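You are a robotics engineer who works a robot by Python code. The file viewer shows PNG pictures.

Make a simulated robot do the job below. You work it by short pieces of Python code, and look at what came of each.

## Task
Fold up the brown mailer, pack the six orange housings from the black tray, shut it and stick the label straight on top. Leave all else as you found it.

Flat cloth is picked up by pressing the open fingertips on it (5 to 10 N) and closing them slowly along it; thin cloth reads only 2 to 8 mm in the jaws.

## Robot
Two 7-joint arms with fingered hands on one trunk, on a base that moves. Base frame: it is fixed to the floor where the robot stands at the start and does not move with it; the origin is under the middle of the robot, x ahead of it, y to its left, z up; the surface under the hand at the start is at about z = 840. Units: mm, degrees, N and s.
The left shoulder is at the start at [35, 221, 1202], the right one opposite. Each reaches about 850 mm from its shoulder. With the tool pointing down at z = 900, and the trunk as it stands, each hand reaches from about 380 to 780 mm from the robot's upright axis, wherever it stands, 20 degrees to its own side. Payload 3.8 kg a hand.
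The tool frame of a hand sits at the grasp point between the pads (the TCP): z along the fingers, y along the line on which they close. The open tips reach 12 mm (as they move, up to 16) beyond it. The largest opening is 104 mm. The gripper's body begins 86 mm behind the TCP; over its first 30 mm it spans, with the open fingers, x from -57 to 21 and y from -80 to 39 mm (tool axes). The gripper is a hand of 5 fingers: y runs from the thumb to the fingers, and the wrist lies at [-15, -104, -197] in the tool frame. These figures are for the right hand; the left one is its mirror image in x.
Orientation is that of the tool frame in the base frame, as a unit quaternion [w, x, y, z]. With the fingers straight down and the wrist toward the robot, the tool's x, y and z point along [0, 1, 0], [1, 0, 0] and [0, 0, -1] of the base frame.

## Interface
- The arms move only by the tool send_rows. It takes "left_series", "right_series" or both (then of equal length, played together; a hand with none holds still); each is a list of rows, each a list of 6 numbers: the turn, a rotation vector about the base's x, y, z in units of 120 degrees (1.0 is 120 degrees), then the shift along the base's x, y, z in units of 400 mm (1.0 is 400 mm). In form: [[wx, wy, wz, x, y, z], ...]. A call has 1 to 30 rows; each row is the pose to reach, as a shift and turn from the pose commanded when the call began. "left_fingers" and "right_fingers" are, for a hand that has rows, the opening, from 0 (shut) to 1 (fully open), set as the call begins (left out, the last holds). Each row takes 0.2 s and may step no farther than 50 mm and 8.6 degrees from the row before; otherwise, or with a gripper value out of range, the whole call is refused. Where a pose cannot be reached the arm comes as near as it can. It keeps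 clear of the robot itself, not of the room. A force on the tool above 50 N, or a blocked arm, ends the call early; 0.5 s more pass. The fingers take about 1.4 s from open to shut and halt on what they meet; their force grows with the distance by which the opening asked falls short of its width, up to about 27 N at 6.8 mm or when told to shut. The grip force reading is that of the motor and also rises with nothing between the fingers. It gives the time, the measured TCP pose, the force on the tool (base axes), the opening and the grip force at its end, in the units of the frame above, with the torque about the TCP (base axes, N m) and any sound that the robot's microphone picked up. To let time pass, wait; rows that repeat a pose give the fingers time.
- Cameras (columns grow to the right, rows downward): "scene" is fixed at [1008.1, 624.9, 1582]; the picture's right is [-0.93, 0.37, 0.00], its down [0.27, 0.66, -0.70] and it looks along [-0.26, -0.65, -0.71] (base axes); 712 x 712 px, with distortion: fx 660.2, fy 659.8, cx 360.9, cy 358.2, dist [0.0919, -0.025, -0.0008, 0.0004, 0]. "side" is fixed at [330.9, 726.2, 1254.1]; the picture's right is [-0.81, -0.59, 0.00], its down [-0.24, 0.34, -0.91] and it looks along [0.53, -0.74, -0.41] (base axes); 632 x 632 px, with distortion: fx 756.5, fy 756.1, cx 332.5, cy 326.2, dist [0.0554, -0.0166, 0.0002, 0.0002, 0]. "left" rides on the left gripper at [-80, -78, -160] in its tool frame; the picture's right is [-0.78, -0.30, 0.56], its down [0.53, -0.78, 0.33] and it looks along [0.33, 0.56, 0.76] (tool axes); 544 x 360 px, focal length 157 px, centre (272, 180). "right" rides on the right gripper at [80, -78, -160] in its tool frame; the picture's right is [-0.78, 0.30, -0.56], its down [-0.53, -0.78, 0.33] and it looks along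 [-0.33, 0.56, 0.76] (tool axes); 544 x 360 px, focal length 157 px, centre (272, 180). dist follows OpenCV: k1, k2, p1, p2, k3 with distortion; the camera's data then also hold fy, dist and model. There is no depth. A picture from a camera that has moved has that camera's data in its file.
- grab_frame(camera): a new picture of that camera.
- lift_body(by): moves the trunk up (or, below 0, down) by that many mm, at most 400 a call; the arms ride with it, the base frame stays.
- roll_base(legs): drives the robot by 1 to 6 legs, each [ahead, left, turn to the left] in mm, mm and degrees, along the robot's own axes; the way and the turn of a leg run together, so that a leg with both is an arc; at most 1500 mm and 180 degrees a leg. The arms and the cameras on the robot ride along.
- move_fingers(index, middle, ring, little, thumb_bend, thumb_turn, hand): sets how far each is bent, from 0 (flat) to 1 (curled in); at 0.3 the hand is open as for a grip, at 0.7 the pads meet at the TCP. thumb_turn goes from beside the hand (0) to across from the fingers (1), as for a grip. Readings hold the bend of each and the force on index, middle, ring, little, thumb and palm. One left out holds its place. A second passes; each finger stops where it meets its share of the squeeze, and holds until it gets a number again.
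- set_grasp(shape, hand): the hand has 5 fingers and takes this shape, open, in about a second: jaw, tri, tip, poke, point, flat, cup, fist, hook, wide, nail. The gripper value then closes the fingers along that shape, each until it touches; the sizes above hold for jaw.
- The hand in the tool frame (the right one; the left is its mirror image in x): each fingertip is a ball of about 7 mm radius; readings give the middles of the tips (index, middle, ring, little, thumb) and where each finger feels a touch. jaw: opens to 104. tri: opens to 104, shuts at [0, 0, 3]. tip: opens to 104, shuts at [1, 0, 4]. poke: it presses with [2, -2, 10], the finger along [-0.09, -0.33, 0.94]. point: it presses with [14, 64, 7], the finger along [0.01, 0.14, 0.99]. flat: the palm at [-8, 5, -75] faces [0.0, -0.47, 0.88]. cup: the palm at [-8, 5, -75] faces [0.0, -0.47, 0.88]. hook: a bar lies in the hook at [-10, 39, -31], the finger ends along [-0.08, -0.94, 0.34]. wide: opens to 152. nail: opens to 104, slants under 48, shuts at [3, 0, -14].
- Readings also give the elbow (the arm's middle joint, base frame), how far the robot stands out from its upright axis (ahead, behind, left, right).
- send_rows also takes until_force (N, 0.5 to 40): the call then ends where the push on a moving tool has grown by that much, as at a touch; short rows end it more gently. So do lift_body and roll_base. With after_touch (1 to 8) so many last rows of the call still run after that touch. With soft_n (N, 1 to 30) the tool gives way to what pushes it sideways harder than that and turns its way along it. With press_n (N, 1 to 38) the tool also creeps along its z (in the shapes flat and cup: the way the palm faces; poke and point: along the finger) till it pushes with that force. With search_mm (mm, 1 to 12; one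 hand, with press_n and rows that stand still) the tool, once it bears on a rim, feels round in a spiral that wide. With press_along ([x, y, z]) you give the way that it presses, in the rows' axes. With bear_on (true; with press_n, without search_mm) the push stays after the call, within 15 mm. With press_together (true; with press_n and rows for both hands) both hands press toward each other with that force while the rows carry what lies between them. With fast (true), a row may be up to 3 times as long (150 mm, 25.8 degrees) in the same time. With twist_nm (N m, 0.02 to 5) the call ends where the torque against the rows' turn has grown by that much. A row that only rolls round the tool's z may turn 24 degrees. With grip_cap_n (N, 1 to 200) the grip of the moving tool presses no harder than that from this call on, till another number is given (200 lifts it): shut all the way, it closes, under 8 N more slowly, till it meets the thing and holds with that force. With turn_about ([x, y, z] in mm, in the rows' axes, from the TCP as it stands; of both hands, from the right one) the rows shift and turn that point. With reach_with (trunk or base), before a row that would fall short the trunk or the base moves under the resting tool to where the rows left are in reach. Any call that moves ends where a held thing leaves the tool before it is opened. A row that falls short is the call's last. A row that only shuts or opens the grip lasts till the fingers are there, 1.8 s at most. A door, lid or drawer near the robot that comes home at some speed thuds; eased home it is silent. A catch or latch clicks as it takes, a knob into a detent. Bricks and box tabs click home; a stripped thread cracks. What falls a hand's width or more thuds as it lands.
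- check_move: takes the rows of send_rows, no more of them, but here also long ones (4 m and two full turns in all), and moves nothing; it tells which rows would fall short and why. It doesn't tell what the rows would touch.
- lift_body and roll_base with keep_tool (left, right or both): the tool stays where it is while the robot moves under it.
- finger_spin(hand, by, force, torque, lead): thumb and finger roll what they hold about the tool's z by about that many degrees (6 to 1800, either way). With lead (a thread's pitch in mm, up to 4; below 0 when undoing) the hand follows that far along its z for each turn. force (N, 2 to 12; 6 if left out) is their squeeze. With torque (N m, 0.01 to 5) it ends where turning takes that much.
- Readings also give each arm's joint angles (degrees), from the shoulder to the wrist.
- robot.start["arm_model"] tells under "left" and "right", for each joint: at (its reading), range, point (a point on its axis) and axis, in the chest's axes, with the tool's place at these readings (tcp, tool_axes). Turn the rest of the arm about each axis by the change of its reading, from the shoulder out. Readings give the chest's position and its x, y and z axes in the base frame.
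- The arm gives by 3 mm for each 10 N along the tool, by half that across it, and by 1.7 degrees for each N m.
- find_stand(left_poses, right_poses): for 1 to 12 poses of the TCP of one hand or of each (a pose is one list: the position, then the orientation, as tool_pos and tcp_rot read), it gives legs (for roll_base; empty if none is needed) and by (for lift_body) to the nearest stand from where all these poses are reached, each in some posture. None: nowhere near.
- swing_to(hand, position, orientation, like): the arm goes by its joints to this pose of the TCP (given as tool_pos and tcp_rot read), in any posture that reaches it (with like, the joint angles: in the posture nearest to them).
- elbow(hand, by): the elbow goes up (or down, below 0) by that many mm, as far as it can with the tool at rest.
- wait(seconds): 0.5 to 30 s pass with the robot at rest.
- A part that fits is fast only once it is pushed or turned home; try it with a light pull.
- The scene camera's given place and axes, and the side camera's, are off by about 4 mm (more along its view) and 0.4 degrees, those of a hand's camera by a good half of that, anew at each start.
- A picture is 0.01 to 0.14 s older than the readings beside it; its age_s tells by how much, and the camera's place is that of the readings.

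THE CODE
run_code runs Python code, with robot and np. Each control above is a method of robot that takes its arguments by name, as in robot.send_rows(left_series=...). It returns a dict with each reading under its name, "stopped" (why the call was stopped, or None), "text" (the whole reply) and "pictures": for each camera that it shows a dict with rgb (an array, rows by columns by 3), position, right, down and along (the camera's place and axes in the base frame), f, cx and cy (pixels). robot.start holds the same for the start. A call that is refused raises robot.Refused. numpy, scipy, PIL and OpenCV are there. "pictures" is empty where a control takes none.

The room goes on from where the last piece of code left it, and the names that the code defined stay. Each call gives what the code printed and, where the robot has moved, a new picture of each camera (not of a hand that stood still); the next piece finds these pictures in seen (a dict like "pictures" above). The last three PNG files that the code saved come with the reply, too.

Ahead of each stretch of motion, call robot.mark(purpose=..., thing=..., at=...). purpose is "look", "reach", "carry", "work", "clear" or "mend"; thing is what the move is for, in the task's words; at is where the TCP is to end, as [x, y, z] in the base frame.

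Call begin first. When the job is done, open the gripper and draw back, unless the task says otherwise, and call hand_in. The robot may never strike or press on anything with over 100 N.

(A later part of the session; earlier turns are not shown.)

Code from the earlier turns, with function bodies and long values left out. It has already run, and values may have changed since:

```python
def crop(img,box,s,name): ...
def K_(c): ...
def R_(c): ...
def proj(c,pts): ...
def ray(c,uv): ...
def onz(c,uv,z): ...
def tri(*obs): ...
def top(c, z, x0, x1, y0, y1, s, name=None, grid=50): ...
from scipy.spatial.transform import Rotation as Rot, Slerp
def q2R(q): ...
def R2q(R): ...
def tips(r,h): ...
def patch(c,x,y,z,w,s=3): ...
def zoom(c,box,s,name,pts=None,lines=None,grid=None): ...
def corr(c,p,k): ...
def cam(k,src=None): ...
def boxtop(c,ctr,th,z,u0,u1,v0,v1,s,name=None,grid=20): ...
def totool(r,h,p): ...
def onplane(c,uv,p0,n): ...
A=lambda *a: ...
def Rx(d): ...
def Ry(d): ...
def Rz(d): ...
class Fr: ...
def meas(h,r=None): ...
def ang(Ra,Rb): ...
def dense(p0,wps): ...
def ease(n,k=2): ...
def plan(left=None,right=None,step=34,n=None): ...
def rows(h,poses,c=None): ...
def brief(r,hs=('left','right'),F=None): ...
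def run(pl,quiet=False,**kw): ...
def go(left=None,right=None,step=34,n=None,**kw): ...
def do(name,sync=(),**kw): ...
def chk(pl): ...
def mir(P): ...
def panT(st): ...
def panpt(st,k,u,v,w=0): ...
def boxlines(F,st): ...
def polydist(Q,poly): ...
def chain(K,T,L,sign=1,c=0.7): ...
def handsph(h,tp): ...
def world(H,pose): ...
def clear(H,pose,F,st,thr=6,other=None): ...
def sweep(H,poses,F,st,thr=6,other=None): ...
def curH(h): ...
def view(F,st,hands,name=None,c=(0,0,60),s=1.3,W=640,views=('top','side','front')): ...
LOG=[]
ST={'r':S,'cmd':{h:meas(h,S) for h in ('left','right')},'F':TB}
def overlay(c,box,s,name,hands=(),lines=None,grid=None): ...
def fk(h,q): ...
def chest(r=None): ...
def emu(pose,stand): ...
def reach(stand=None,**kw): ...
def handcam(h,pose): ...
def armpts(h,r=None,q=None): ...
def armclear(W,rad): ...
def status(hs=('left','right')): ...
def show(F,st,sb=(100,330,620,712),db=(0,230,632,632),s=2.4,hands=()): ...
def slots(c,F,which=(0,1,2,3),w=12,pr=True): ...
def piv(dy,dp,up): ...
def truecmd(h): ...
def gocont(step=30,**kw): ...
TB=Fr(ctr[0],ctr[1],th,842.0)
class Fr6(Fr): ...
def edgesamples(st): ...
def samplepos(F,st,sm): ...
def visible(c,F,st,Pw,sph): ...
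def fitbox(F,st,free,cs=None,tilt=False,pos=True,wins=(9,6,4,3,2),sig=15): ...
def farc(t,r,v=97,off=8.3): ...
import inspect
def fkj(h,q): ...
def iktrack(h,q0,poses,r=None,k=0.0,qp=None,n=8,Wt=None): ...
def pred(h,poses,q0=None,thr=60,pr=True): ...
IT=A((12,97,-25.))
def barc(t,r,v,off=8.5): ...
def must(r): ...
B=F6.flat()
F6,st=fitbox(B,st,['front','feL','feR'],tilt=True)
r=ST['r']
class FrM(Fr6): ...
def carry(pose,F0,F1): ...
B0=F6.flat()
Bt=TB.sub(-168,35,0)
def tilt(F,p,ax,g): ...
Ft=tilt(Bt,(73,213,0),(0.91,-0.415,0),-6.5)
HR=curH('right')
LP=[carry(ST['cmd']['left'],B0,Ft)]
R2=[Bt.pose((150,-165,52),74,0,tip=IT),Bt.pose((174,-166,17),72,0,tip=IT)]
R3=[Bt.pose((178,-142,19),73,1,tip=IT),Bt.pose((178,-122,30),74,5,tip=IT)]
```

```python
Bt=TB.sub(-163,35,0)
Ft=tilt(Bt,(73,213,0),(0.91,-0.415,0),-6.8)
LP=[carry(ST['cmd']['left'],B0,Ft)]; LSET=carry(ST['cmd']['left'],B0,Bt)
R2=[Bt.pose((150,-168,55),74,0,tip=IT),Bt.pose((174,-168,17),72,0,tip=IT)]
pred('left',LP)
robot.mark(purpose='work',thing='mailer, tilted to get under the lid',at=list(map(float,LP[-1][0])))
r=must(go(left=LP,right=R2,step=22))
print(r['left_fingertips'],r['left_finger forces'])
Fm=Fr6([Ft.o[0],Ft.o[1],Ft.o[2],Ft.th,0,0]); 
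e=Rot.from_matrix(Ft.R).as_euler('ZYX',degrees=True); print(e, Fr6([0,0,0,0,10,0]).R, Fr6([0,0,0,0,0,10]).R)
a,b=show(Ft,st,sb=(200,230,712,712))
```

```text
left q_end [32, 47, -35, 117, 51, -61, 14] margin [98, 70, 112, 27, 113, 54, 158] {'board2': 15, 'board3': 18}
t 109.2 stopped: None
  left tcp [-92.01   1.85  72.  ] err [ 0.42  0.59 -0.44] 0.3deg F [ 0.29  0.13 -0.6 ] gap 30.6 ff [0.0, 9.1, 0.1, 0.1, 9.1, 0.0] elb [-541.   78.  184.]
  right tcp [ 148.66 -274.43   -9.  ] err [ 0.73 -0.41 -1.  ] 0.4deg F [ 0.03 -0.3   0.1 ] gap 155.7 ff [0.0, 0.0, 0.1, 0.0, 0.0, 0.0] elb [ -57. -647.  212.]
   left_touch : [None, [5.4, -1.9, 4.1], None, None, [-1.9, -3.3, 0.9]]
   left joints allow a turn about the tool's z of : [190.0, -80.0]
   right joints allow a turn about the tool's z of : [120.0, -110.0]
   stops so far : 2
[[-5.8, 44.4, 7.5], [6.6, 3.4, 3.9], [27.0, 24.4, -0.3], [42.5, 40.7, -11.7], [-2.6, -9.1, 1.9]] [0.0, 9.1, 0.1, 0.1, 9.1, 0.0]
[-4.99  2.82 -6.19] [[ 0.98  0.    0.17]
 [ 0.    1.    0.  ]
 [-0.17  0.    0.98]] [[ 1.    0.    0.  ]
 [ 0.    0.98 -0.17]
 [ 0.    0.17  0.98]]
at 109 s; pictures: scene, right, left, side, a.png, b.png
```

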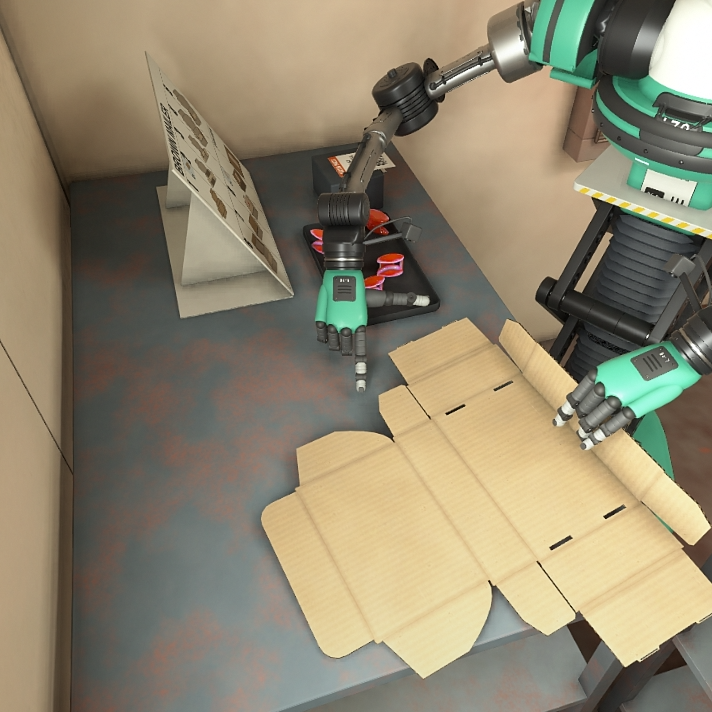

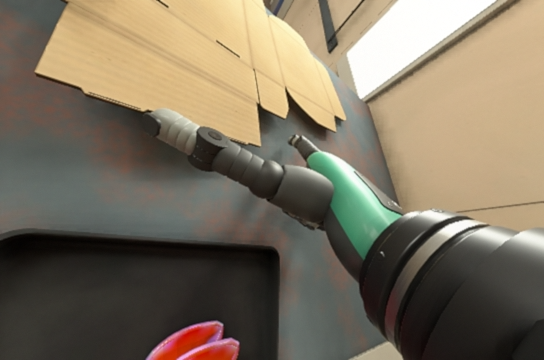

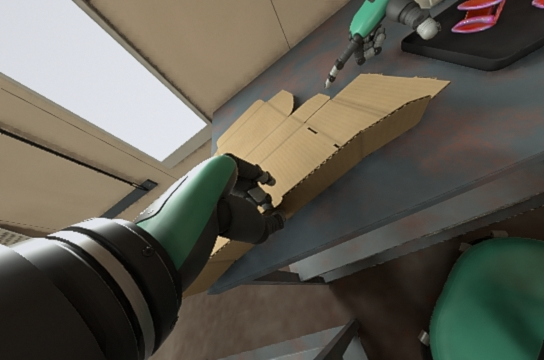

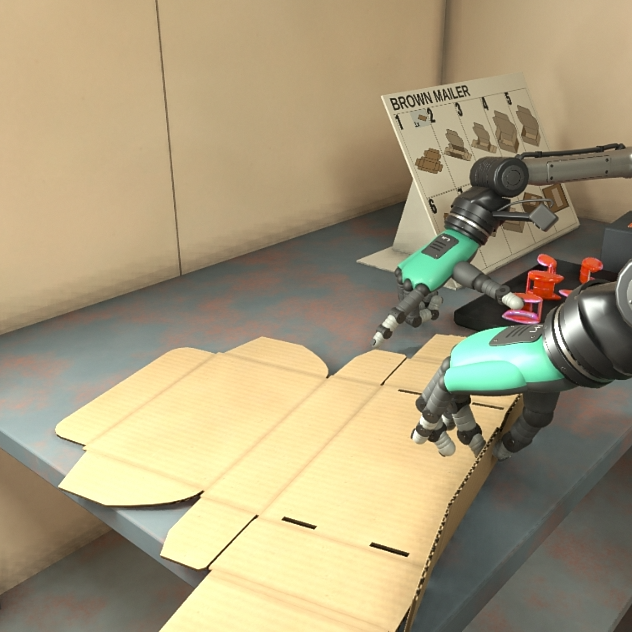

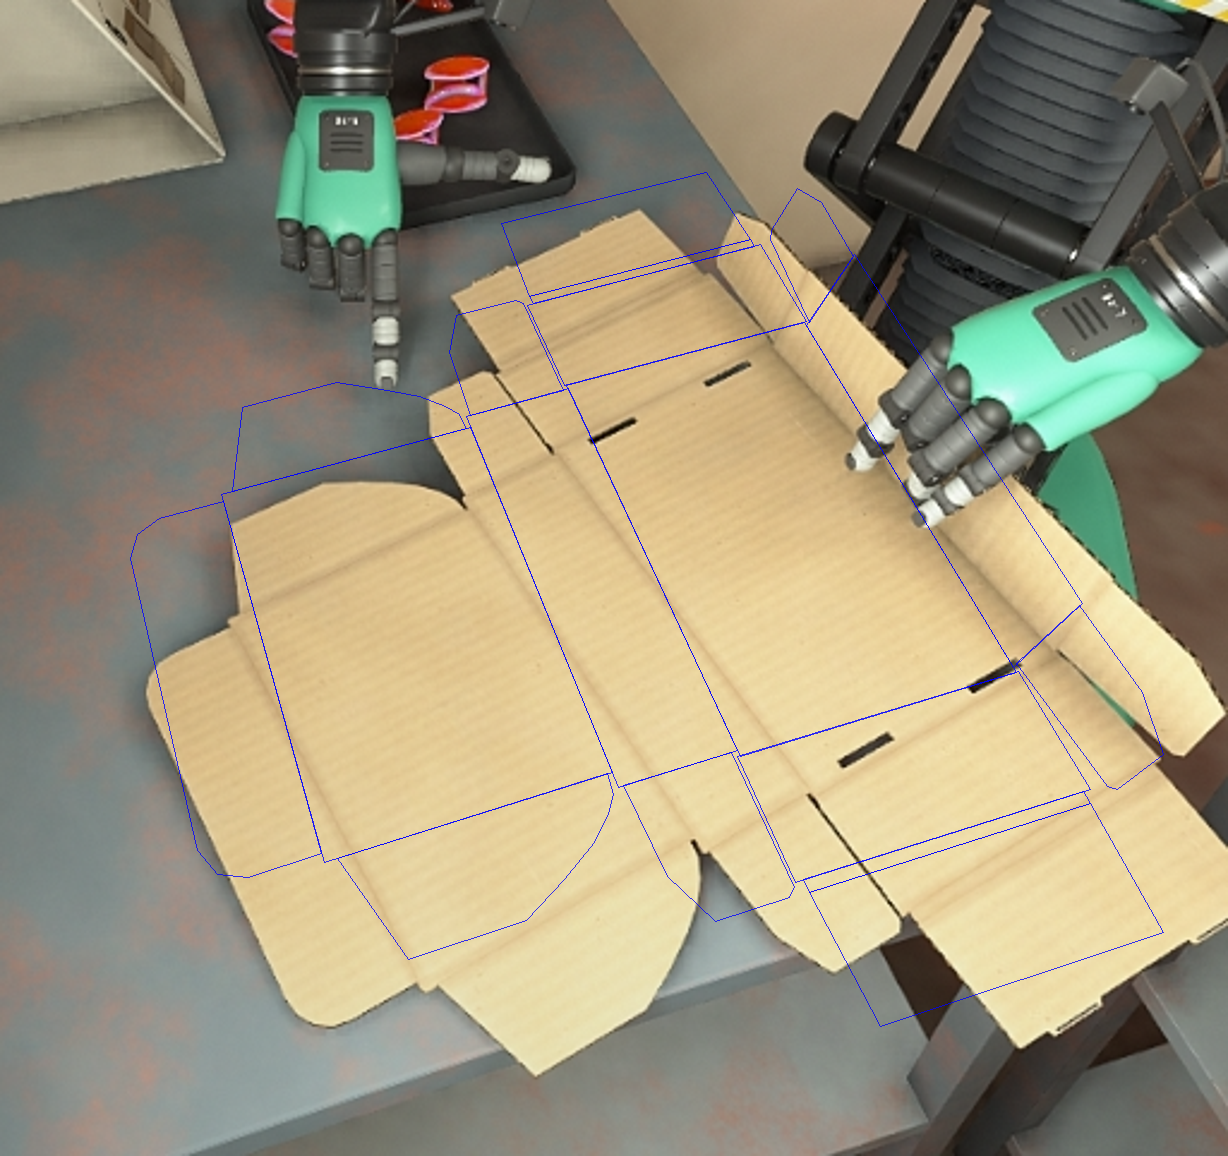

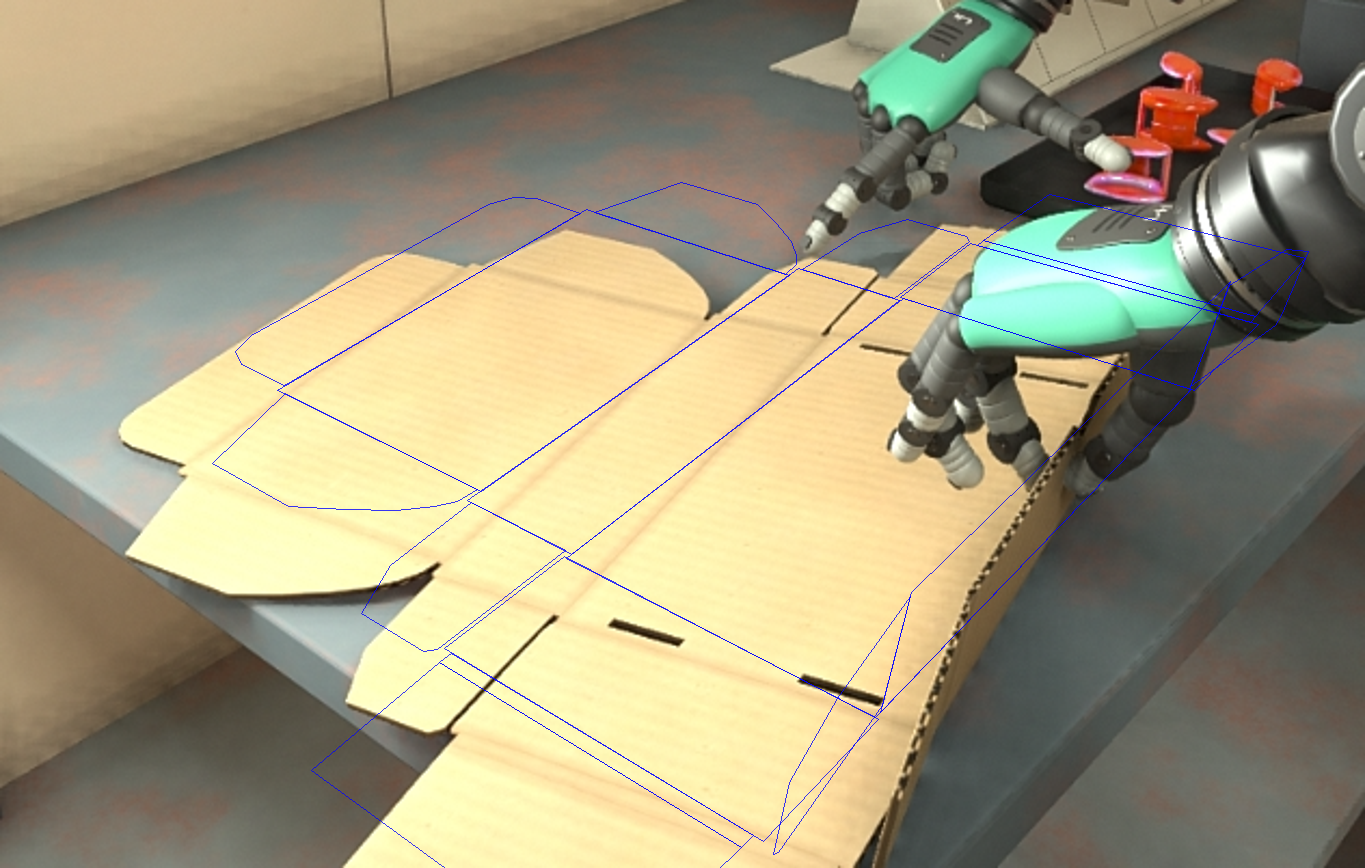

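```python
a,b=cam('scene'),cam('side')
F0=TB.sub(-165,55,12)
F6,st=fitbox(Fr6([F0.o[0],F0.o[1],842+18,F0.th,3,-2]),st,['front','feL','feR'],cs=[a,b],tilt=True,wins=(22,16,12,9,6,4,3,2))
print(TB.inv(F6.o),F6.th+4.83)
print([ (k,np.round(TB.inv(F6.p(*q)))) for k,q in dict(flap=(172,-144,0),ear=(110,-187,0),pin=(-87,12,40),inR=(71,-249,0),inRf=(-71,-249,0),tuckL=(343,90,0),tuckR=(343,-90,0),fL=(-76,118,0),fR=(-76,-118,0),inL=(73,190,0)).items()])
a,b=show(F6,st,sb=(200,230,712,712))
```

```text
Fr6([610.6, 227.1, 865.9, 6.2, 3.4, -3.0]) {'front': 78.3, 'feL': -6.9, 'feR': -6.5} med 0.43 n 517
[-164.1    53.83   23.9 ] 11.060494978275585
[('flap', array([ 32., -54.,  21.])), ('ear', array([ -20., -108.,   27.])), ('pin', array([-250.,   51.,   68.])), ('inR', array([ -46., -176.,   33.])), ('inRf', array([-185., -204.,   41.])), ('tuckL', array([154., 208.,  -1.])), ('tuckR', array([189.,  31.,   9.])), ('fL', array([-262.,  155.,   22.])), ('fR', array([-216.,  -76.,   35.])), ('inL', array([-130.,  254.,   10.]))]
at 109 s; pictures: a.png, b.png
```

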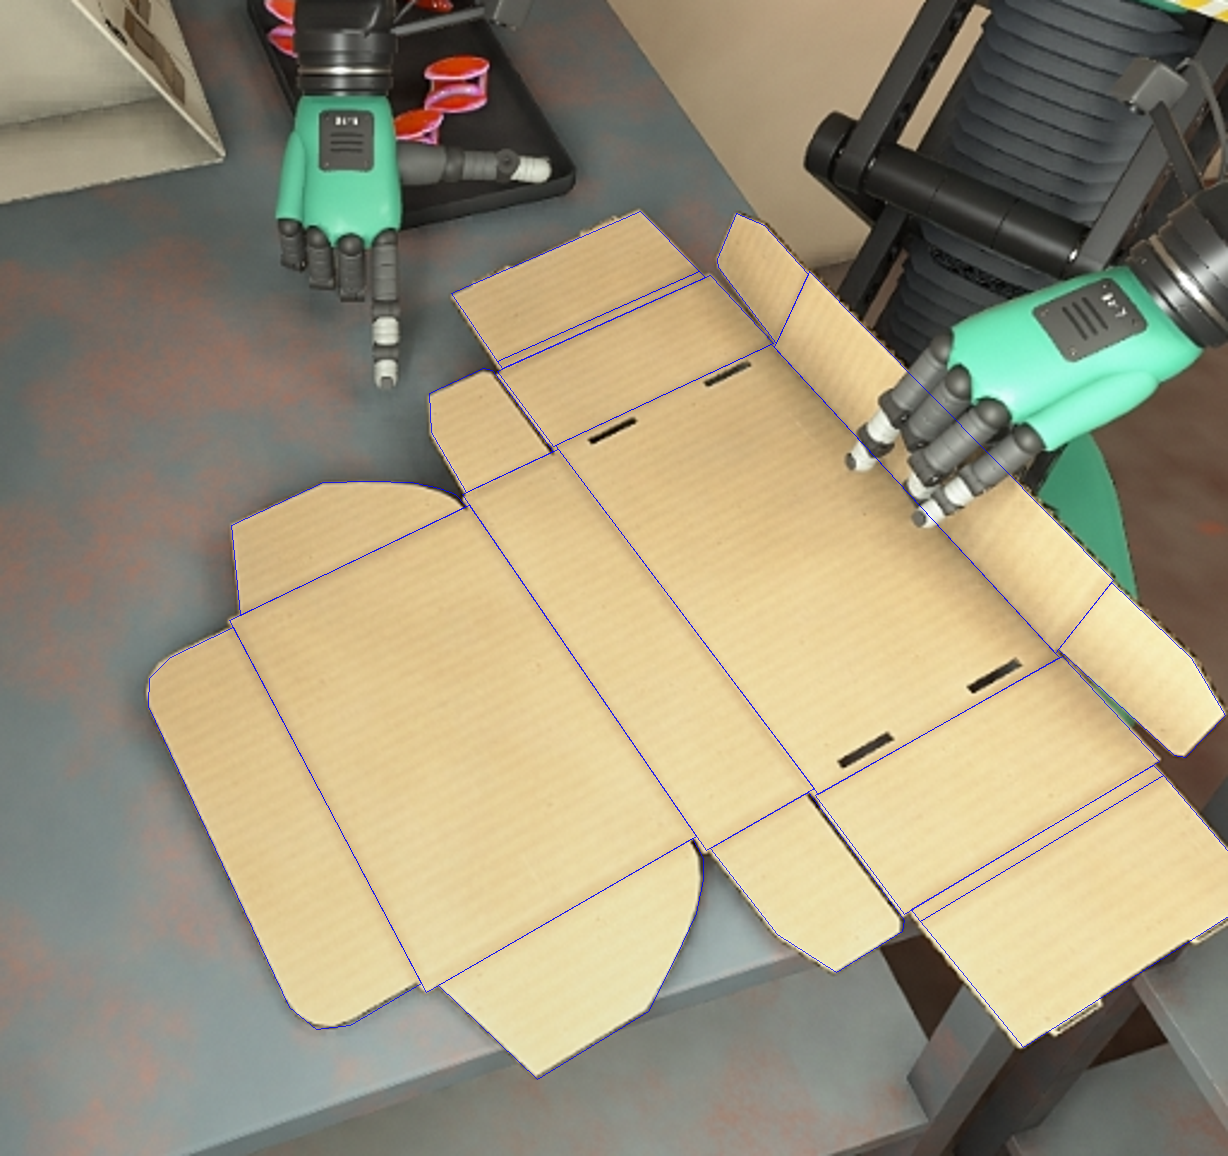

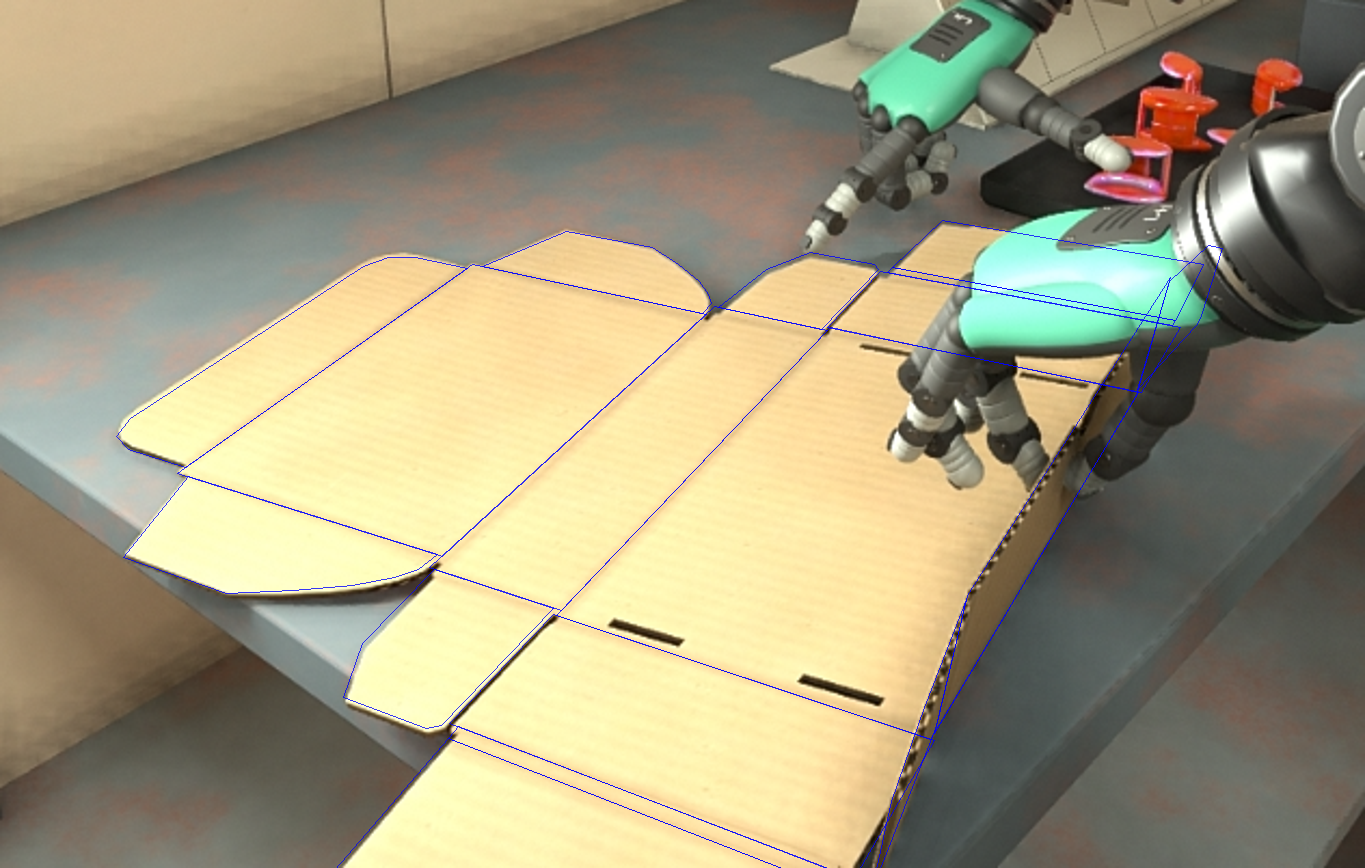

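```python
Bt=TB.sub(-164,46,11)
c=ST['cmd']['left']; dR=Rot.from_rotvec(Bt.R@A((1,0,0))*np.radians(-2.5)).as_matrix()
LP=[(c[0]+TB.R@A((3,-8,18)),dR@c[1])]
R2=[Bt.pose((174,-166,15),72,-2,tip=IT)]
pred('left',LP); pred('right',R2); print(sweep(HR,[ST['cmd']['right']]+R2,F6,st,thr=8))
robot.mark(purpose='reach',thing='lid of the mailer, from below',at=list(map(float,R2[-1][0])))
r=must(go(left=LP,right=R2,step=20))
v=F6.v.copy(); v[:3]+=TB.R@A((3,-8,14)); v[4]+=2; v[5]-=1.5
F6,st=fitbox(Fr6(v),st,['front','back'],tilt=True,wins=(16,12,9,6,4,3,2))
print(TB.inv(F6.o),F6.th+4.83)
print([ (k,np.round(Bt.inv(F6.p(*panpt(st,*q))))) for k,q in dict(flap=('flR',172,-144),ear=('beR',110,-187),pin=('base',-76,12),inR=('inR',71,-249),tuckL=('tuck',343,90),tuckR=('tuck',343,-90),fL=('base',-76,118),fR=('base',-76,-118)).items()])
a,b=show(F6,st,sb=(200,230,712,712))
```

```text
left q_end [33, 46, -34, 117, 54, -63, 15] margin [99, 69, 113, 27, 110, 52, 157] {'board2': 17, 'board3': 15}
  right q_end [52, 39, -45, 69, 76, -62, -39] margin [118, 62, 102, 67, 88, 53, 133] {'card': 31}
near: {}
{}
t 110.9 stopped: None
  left tcp [-88.29  -6.85  89.9 ] err [ 1.07 -0.13 -0.54] 0.3deg F [ 1.33 -0.28 -0.4 ] gap 28.2 ff [0.0, 7.9, 0.0, 0.0, 7.8, 0.0] elb [-531.   74.  184.]
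  right tcp [ 193.89 -226.88   -7.8 ] err [ 0.28  0.13 -1.2 ] 0.4deg F [-0.47  0.76 -0.6 ] gap 155.7 ff [0.1, 0.1, 0.0, 0.1, 0.0, 0.0] elb [ -32. -563.  207.]
   left_touch : [None, [8.9, -2.0, 3.7], None, None, [-0.9, -3.0, 2.2]]
   left joints allow a turn about the tool's z of : [190.0, -80.0]
   right joints allow a turn about the tool's z of : [160.0, -40.0]
   stops so far : 2
Fr6([611.3, 221.8, 878.3, 7.7, 7.8, -1.8]) {'front': 76.4, 'back': 3.0} med 0.03 n 520
[-162.94   48.64   36.3 ] 12.559039868700868
[('flap', array([ 177., -137.,   23.])), ('ear', array([ 117., -181.,   30.])), ('pin', array([-74.,  12.,  47.])), ('inR', array([  80., -244.,   35.])), ('tuckL', array([340., 102.,   2.])), ('tuckR', array([346., -78.,   7.])), ('fL', array([-77., 118.,  44.])), ('fR', array([ -70., -118.,   51.]))]
at 111 s; pictures: scene, right, left, side, a.png, b.png
```

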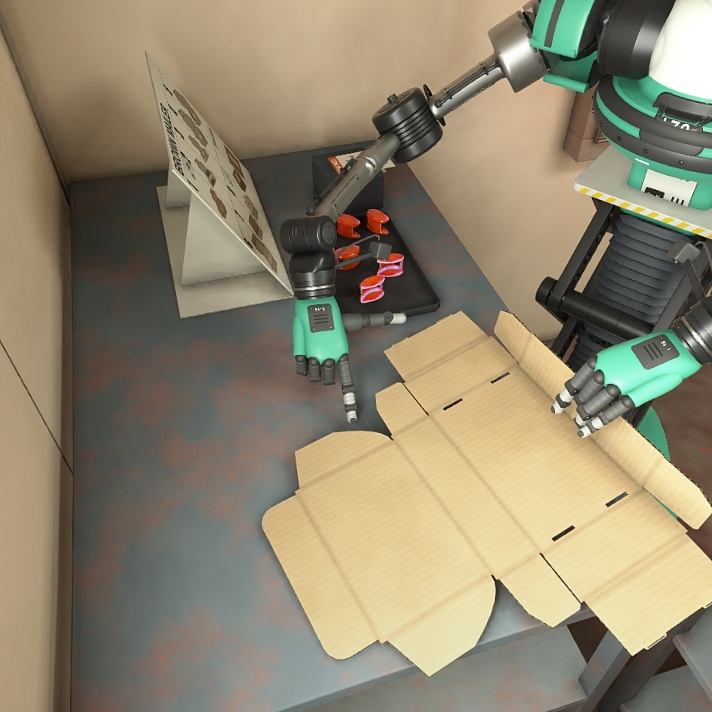

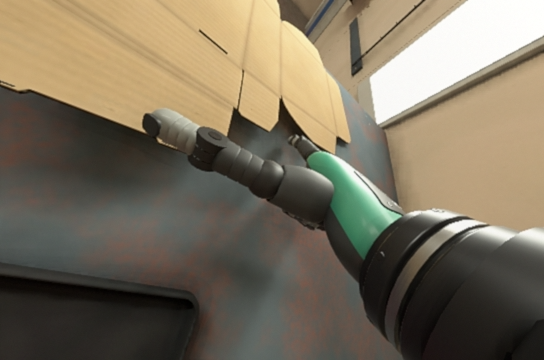

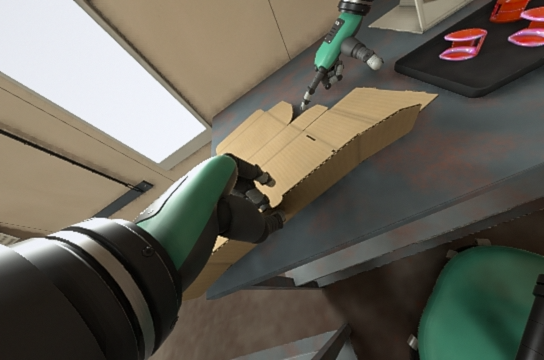

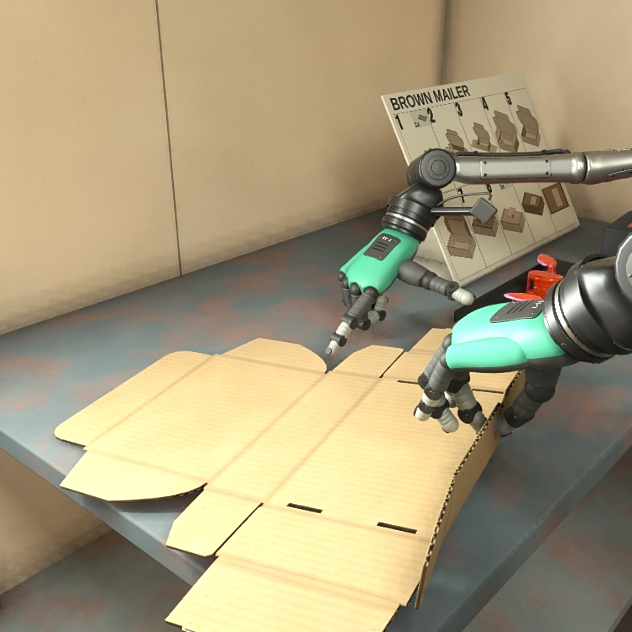

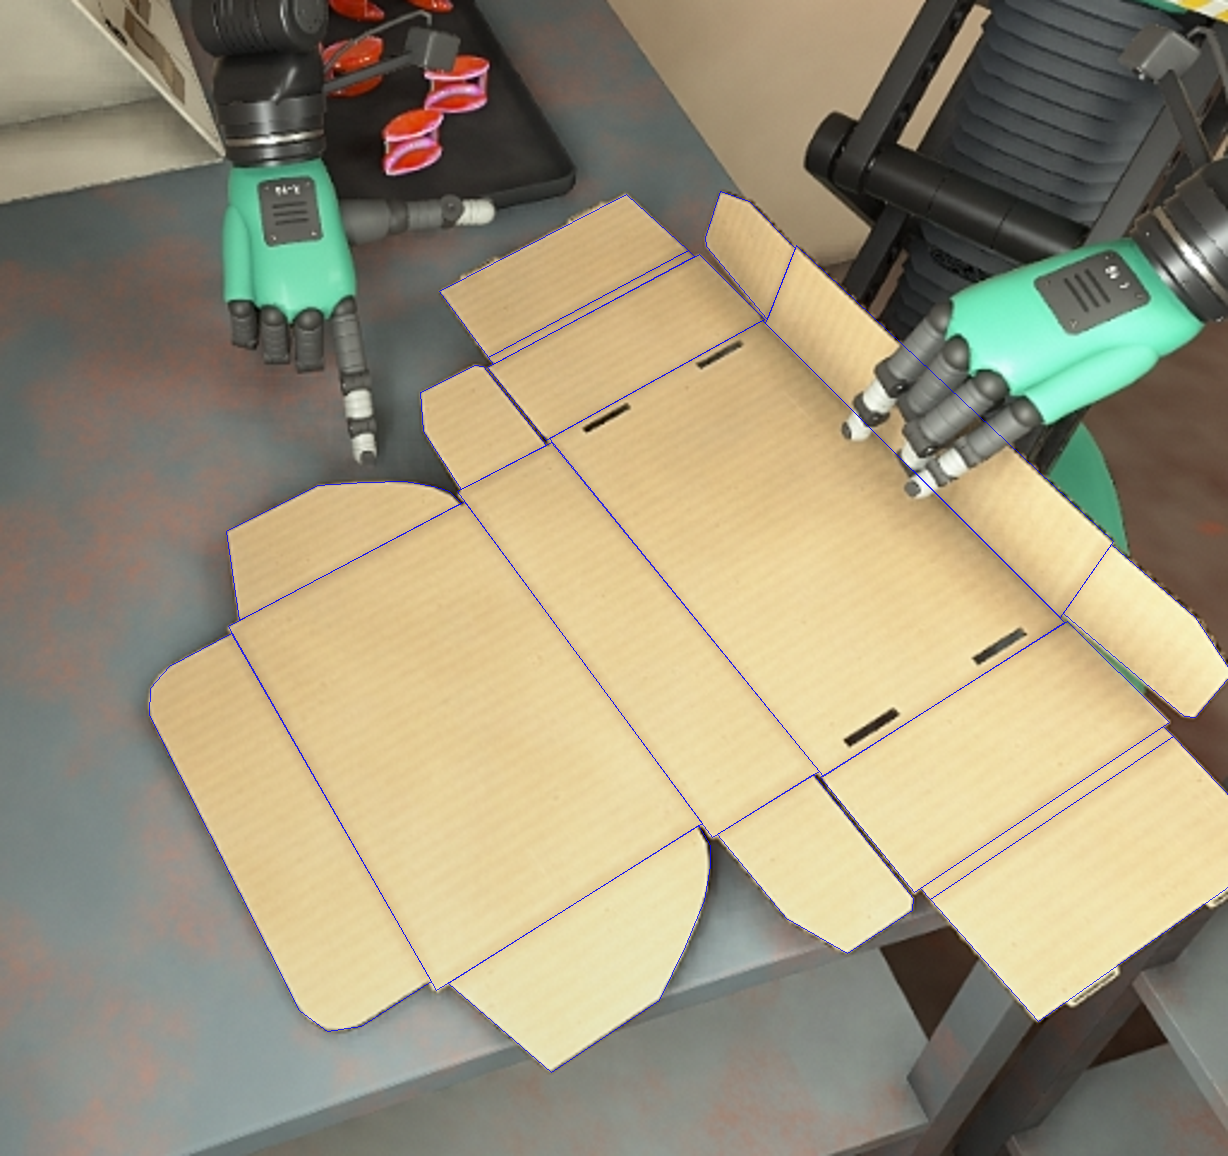

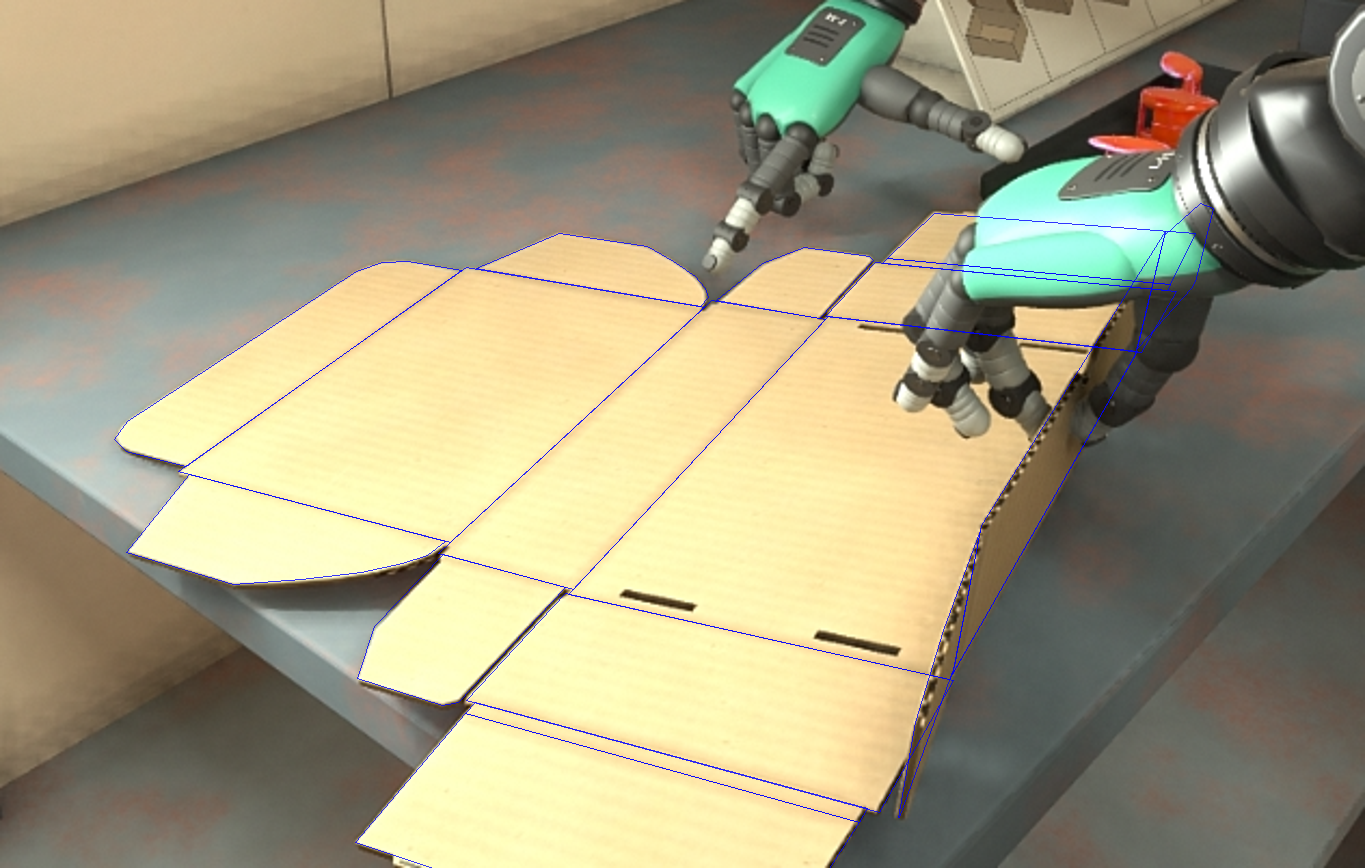

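```python
c=ST['cmd']['left']; cR=ST['cmd']['right']
Lup=(c[0]+TB.R@A((4,-4,42)),c[1])
# set-down pose: same place as now, original height and level
p0=LSET[0].copy(); Ldn=(np.r_[(c[0]+TB.R@A((-2,0,0)))[:2],LSET[0][2]+1.0],LSET[1])
pred('left',[Lup,Ldn])
Ra=Bt.pose((174,-160,11.5),72,-1,tip=IT); Rb=Bt.pose((174,-116,11.5),73,-1,tip=IT); Rc=Bt.pose((174,-111,31),75,7,tip=IT)
pred('right',[Ra,Rb,Rc])
def seq(*parts):
    out={}
    for pl in parts:
        for h in ('left','right'): out.setdefault(h,[]).extend(pl[h])
    return out
def lerp(P,Q,s):
    return (P[0]+s*(Q[0]-P[0]),Rot.from_rotvec(s*Rot.from_matrix(Q[1]@P[1].T).as_rotvec()).as_matrix()@P[1])
def spl(poses,ts):
    # piecewise-linear samples of a list of poses at fractional indices
    return [lerp(poses[min(int(t),len(poses)-2)],poses[min(int(t),len(poses)-2)+1],t-min(int(t),len(poses)-2)) for t in ts]
Ls=spl([c,Lup,Ldn],[.25,.6,.9,1,1,1,1,1.02,1.12,1.35,1.6,1.82,1.95,2])
Rs=spl([cR,Ra,Rb,Rc],[.3,.6,.9,1.15,1.5,1.85,2.05,2.4,2.8,3,3,3,3,3])
robot.mark(purpose='reach',thing='lid of the mailer, from below',at=list(map(float,Rc[0])))
r=must(run({'left':Ls,'right':Rs}))
F6,st=fitbox(Fr6([Bt.o[0],Bt.o[1],842+14,Bt.th+1,-11,0]),dict(st,back=0,front=80),['front','back'],tilt=True,wins=(22,16,12,9,6,4,3,2))
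print(TB.inv(F6.o),F6.th+4.83,F6.inv(tips(r,'right')[0]))
a,b=show(F6,st,sb=(200,230,712,712))
```

```text
left q_end [28, 46, -38, 119, 39, -56, 16] margin [94, 68, 109, 25, 108, 47, 155] {'board2': 19, 'board3': 7}
  right q_end [52, 32, -42, 63, 80, -56, -47] margin [115, 54, 101, 61, 84, 54, 125] {'card': 34}
t 114.1 stopped: None
  left tcp [-93.54  -7.73  44.  ] err [-2.17 -1.    0.25] 0.1deg F [ 1.22  0.92 -0.4 ] gap 27.9 ff [0.0, 7.5, 0.0, 0.0, 7.4, 0.0] elb [-551.   65.  172.]
  right tcp [ 188.4  -169.44   -5.7 ] err [ 0.24 -1.09 -0.07] 0.5deg F [-0.69 -0.16  0.  ] gap 155.7 ff [0.1, 0.1, 0.0, 0.0, 0.1, 0.1] elb [ -37. -528.  198.]
   left_touch : [None, [7.3, -2.7, 6.4], None, None, [2.0, -2.4, 0.4]]
   left joints allow a turn about the tool's z of : [200.0, -110.0]
   right joints allow a turn about the tool's z of : [150.0, -30.0]
   stops so far : 2
Fr6([602.3, 217.0, 865.5, 9.7, -6.0, 0.5]) {'front': 81.4, 'back': 12.8} med 0.56 n 113
[-171.44   43.14   23.47] 14.536191228959101 [ 173.91 -122.37  -10.48]
at 114 s; pictures: scene, right, left, side, a.png, b.png
```

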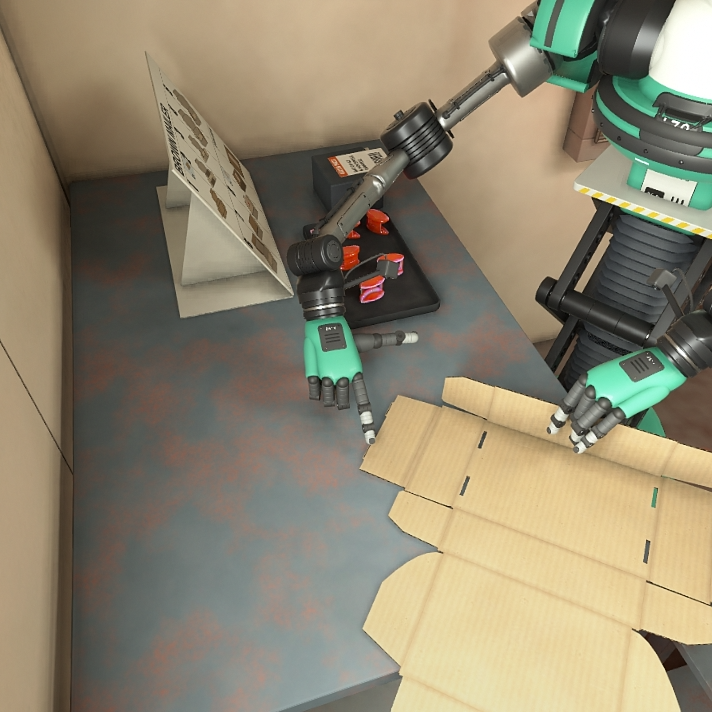

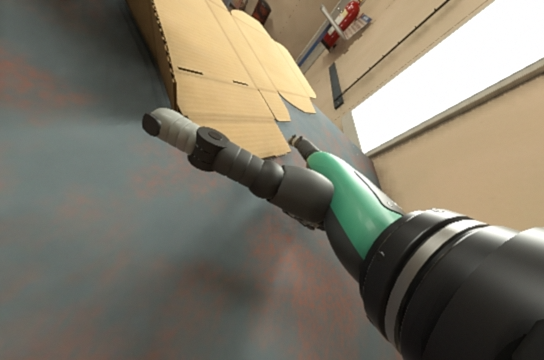

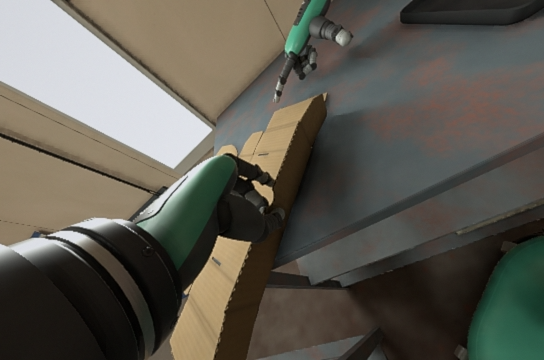

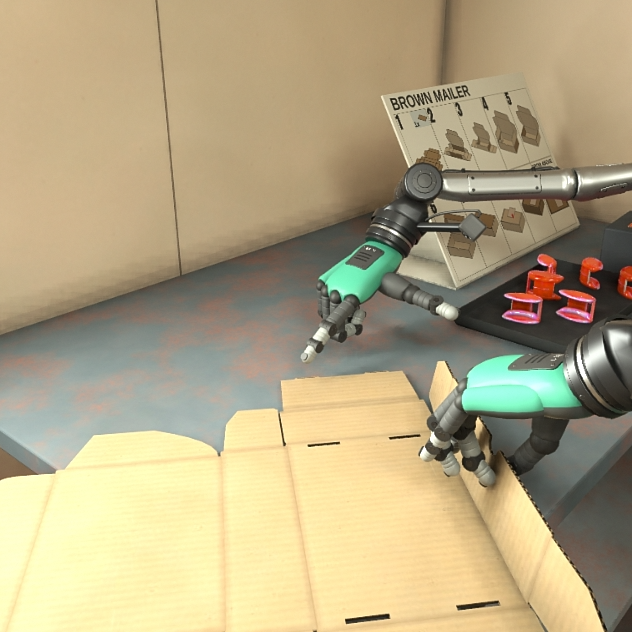

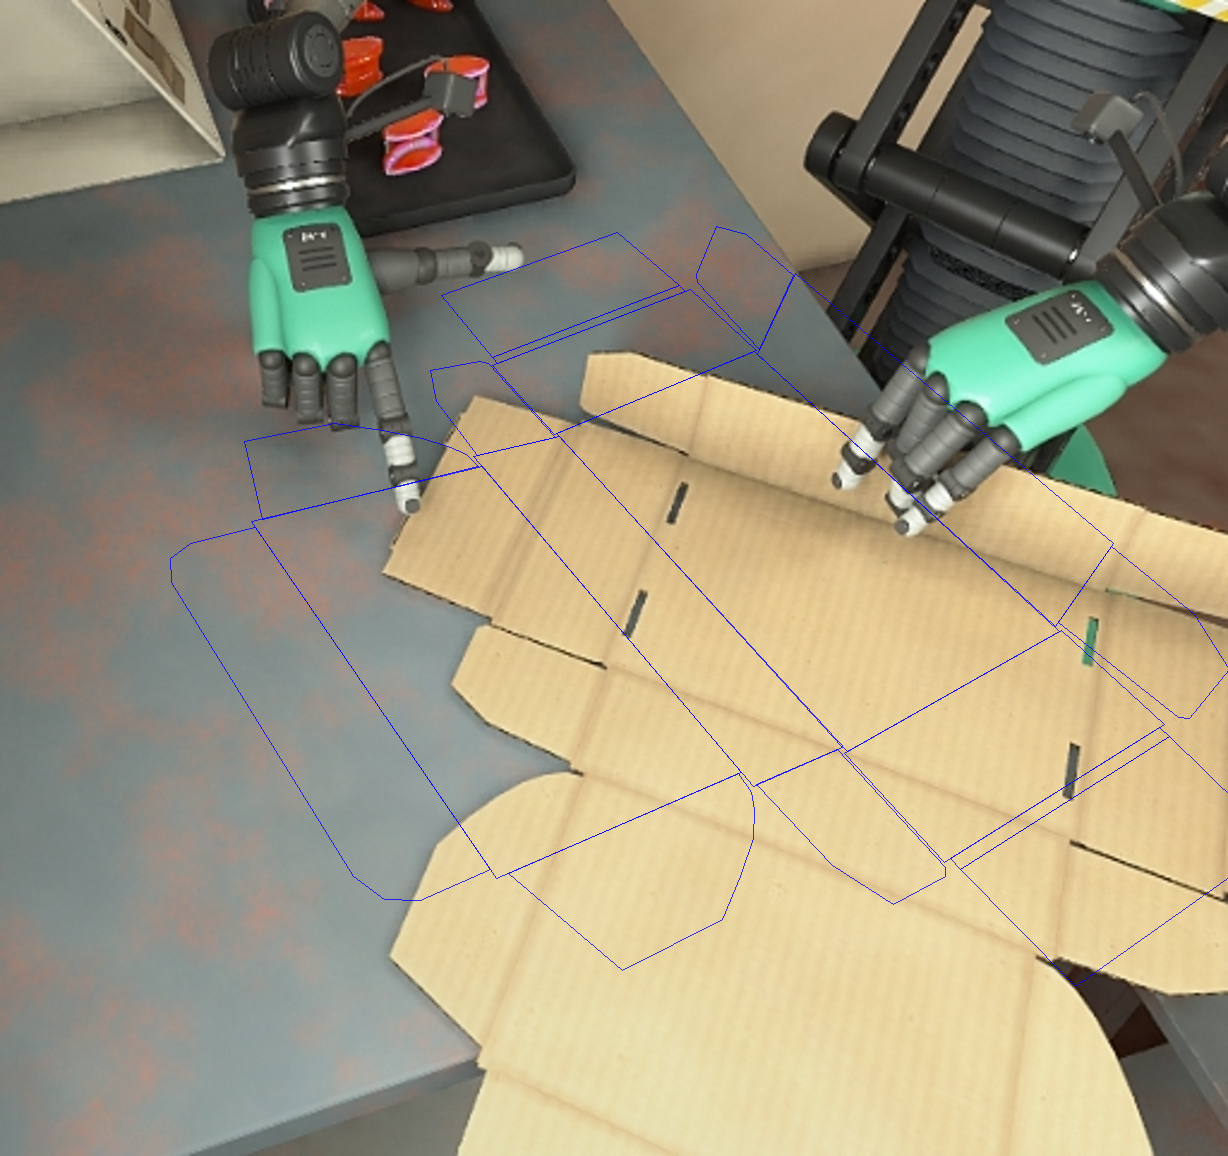

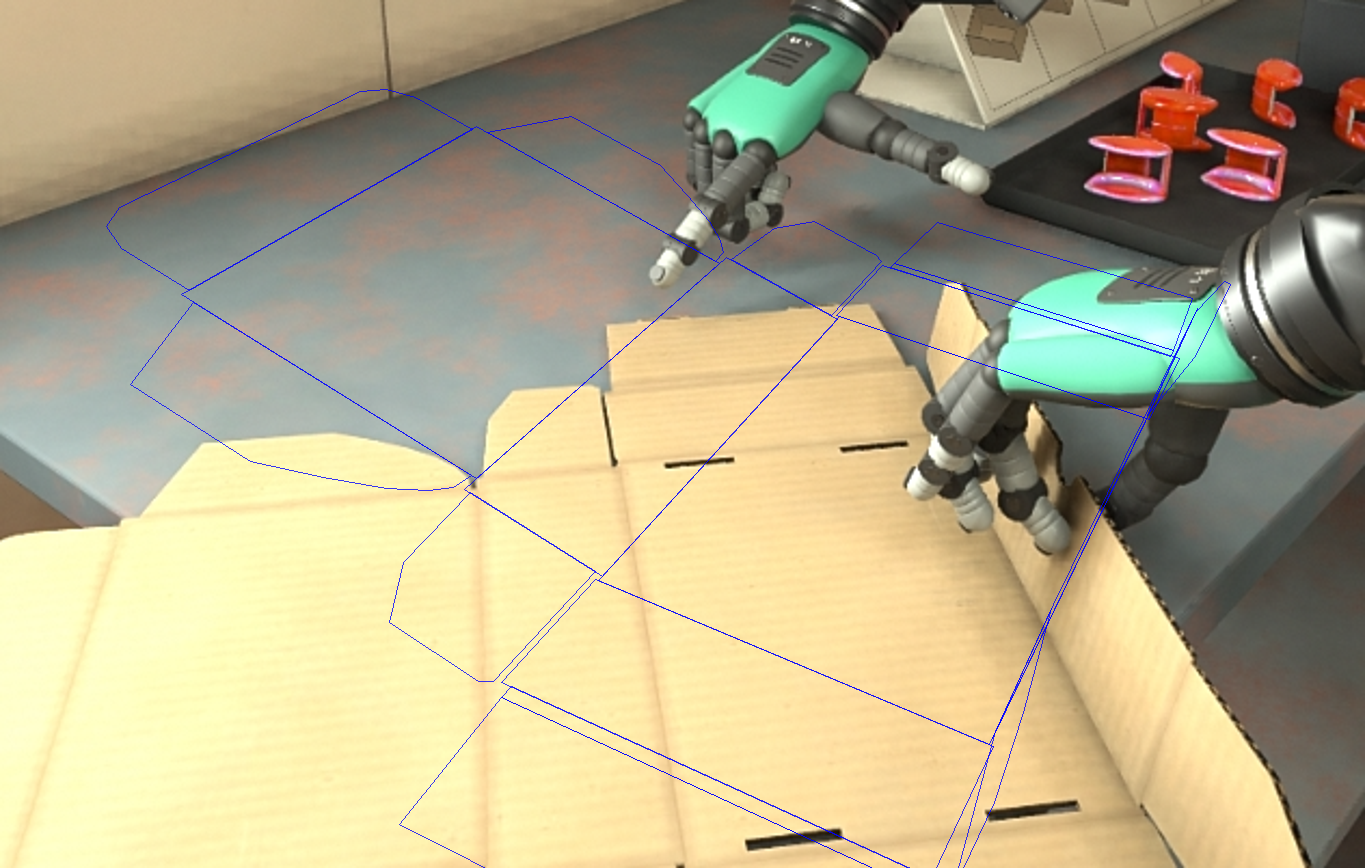

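```python
r=ST['r']; print(r['left_fingertips'],r['left_bend'])
F0=TB.sub(-195,110,48)
F6,st=fitbox(F0,dict(front=76,feL=-7,feR=-7),['front'],wins=(30,22,16,12,9,6,4,3,2))
print(TB.inv(F6.o),F6.th+4.83); print(F6.inv(tips(r,'left')))
a,b=show(F6,st,sb=(200,230,712,712),s=2)
```

```text
[[-4.7, 42.7, 6.9], [11.2, -0.5, 1.8], [27.0, 24.4, -0.3], [42.5, 40.7, -11.7], [-2.7, -6.5, 0.9]] [0.4, 0.72, 0.58, 0.45, 0.62, 1.0]
Fr6([594.7, 273.2, 842.0, 44.5, 0.0, 0.0]) {'front': 80.5} med 0.47 n 395
[-183.78   98.43    0.  ] 49.363671423773724
[[-61.97 -26.76  44.66]
 [-77.72  16.73  42.17]
 [-50.1    8.38  48.63]
 [-29.22   7.56  62.75]
 [-92.26  12.43  41.97]]
at 114 s; pictures: a.png, b.png
```

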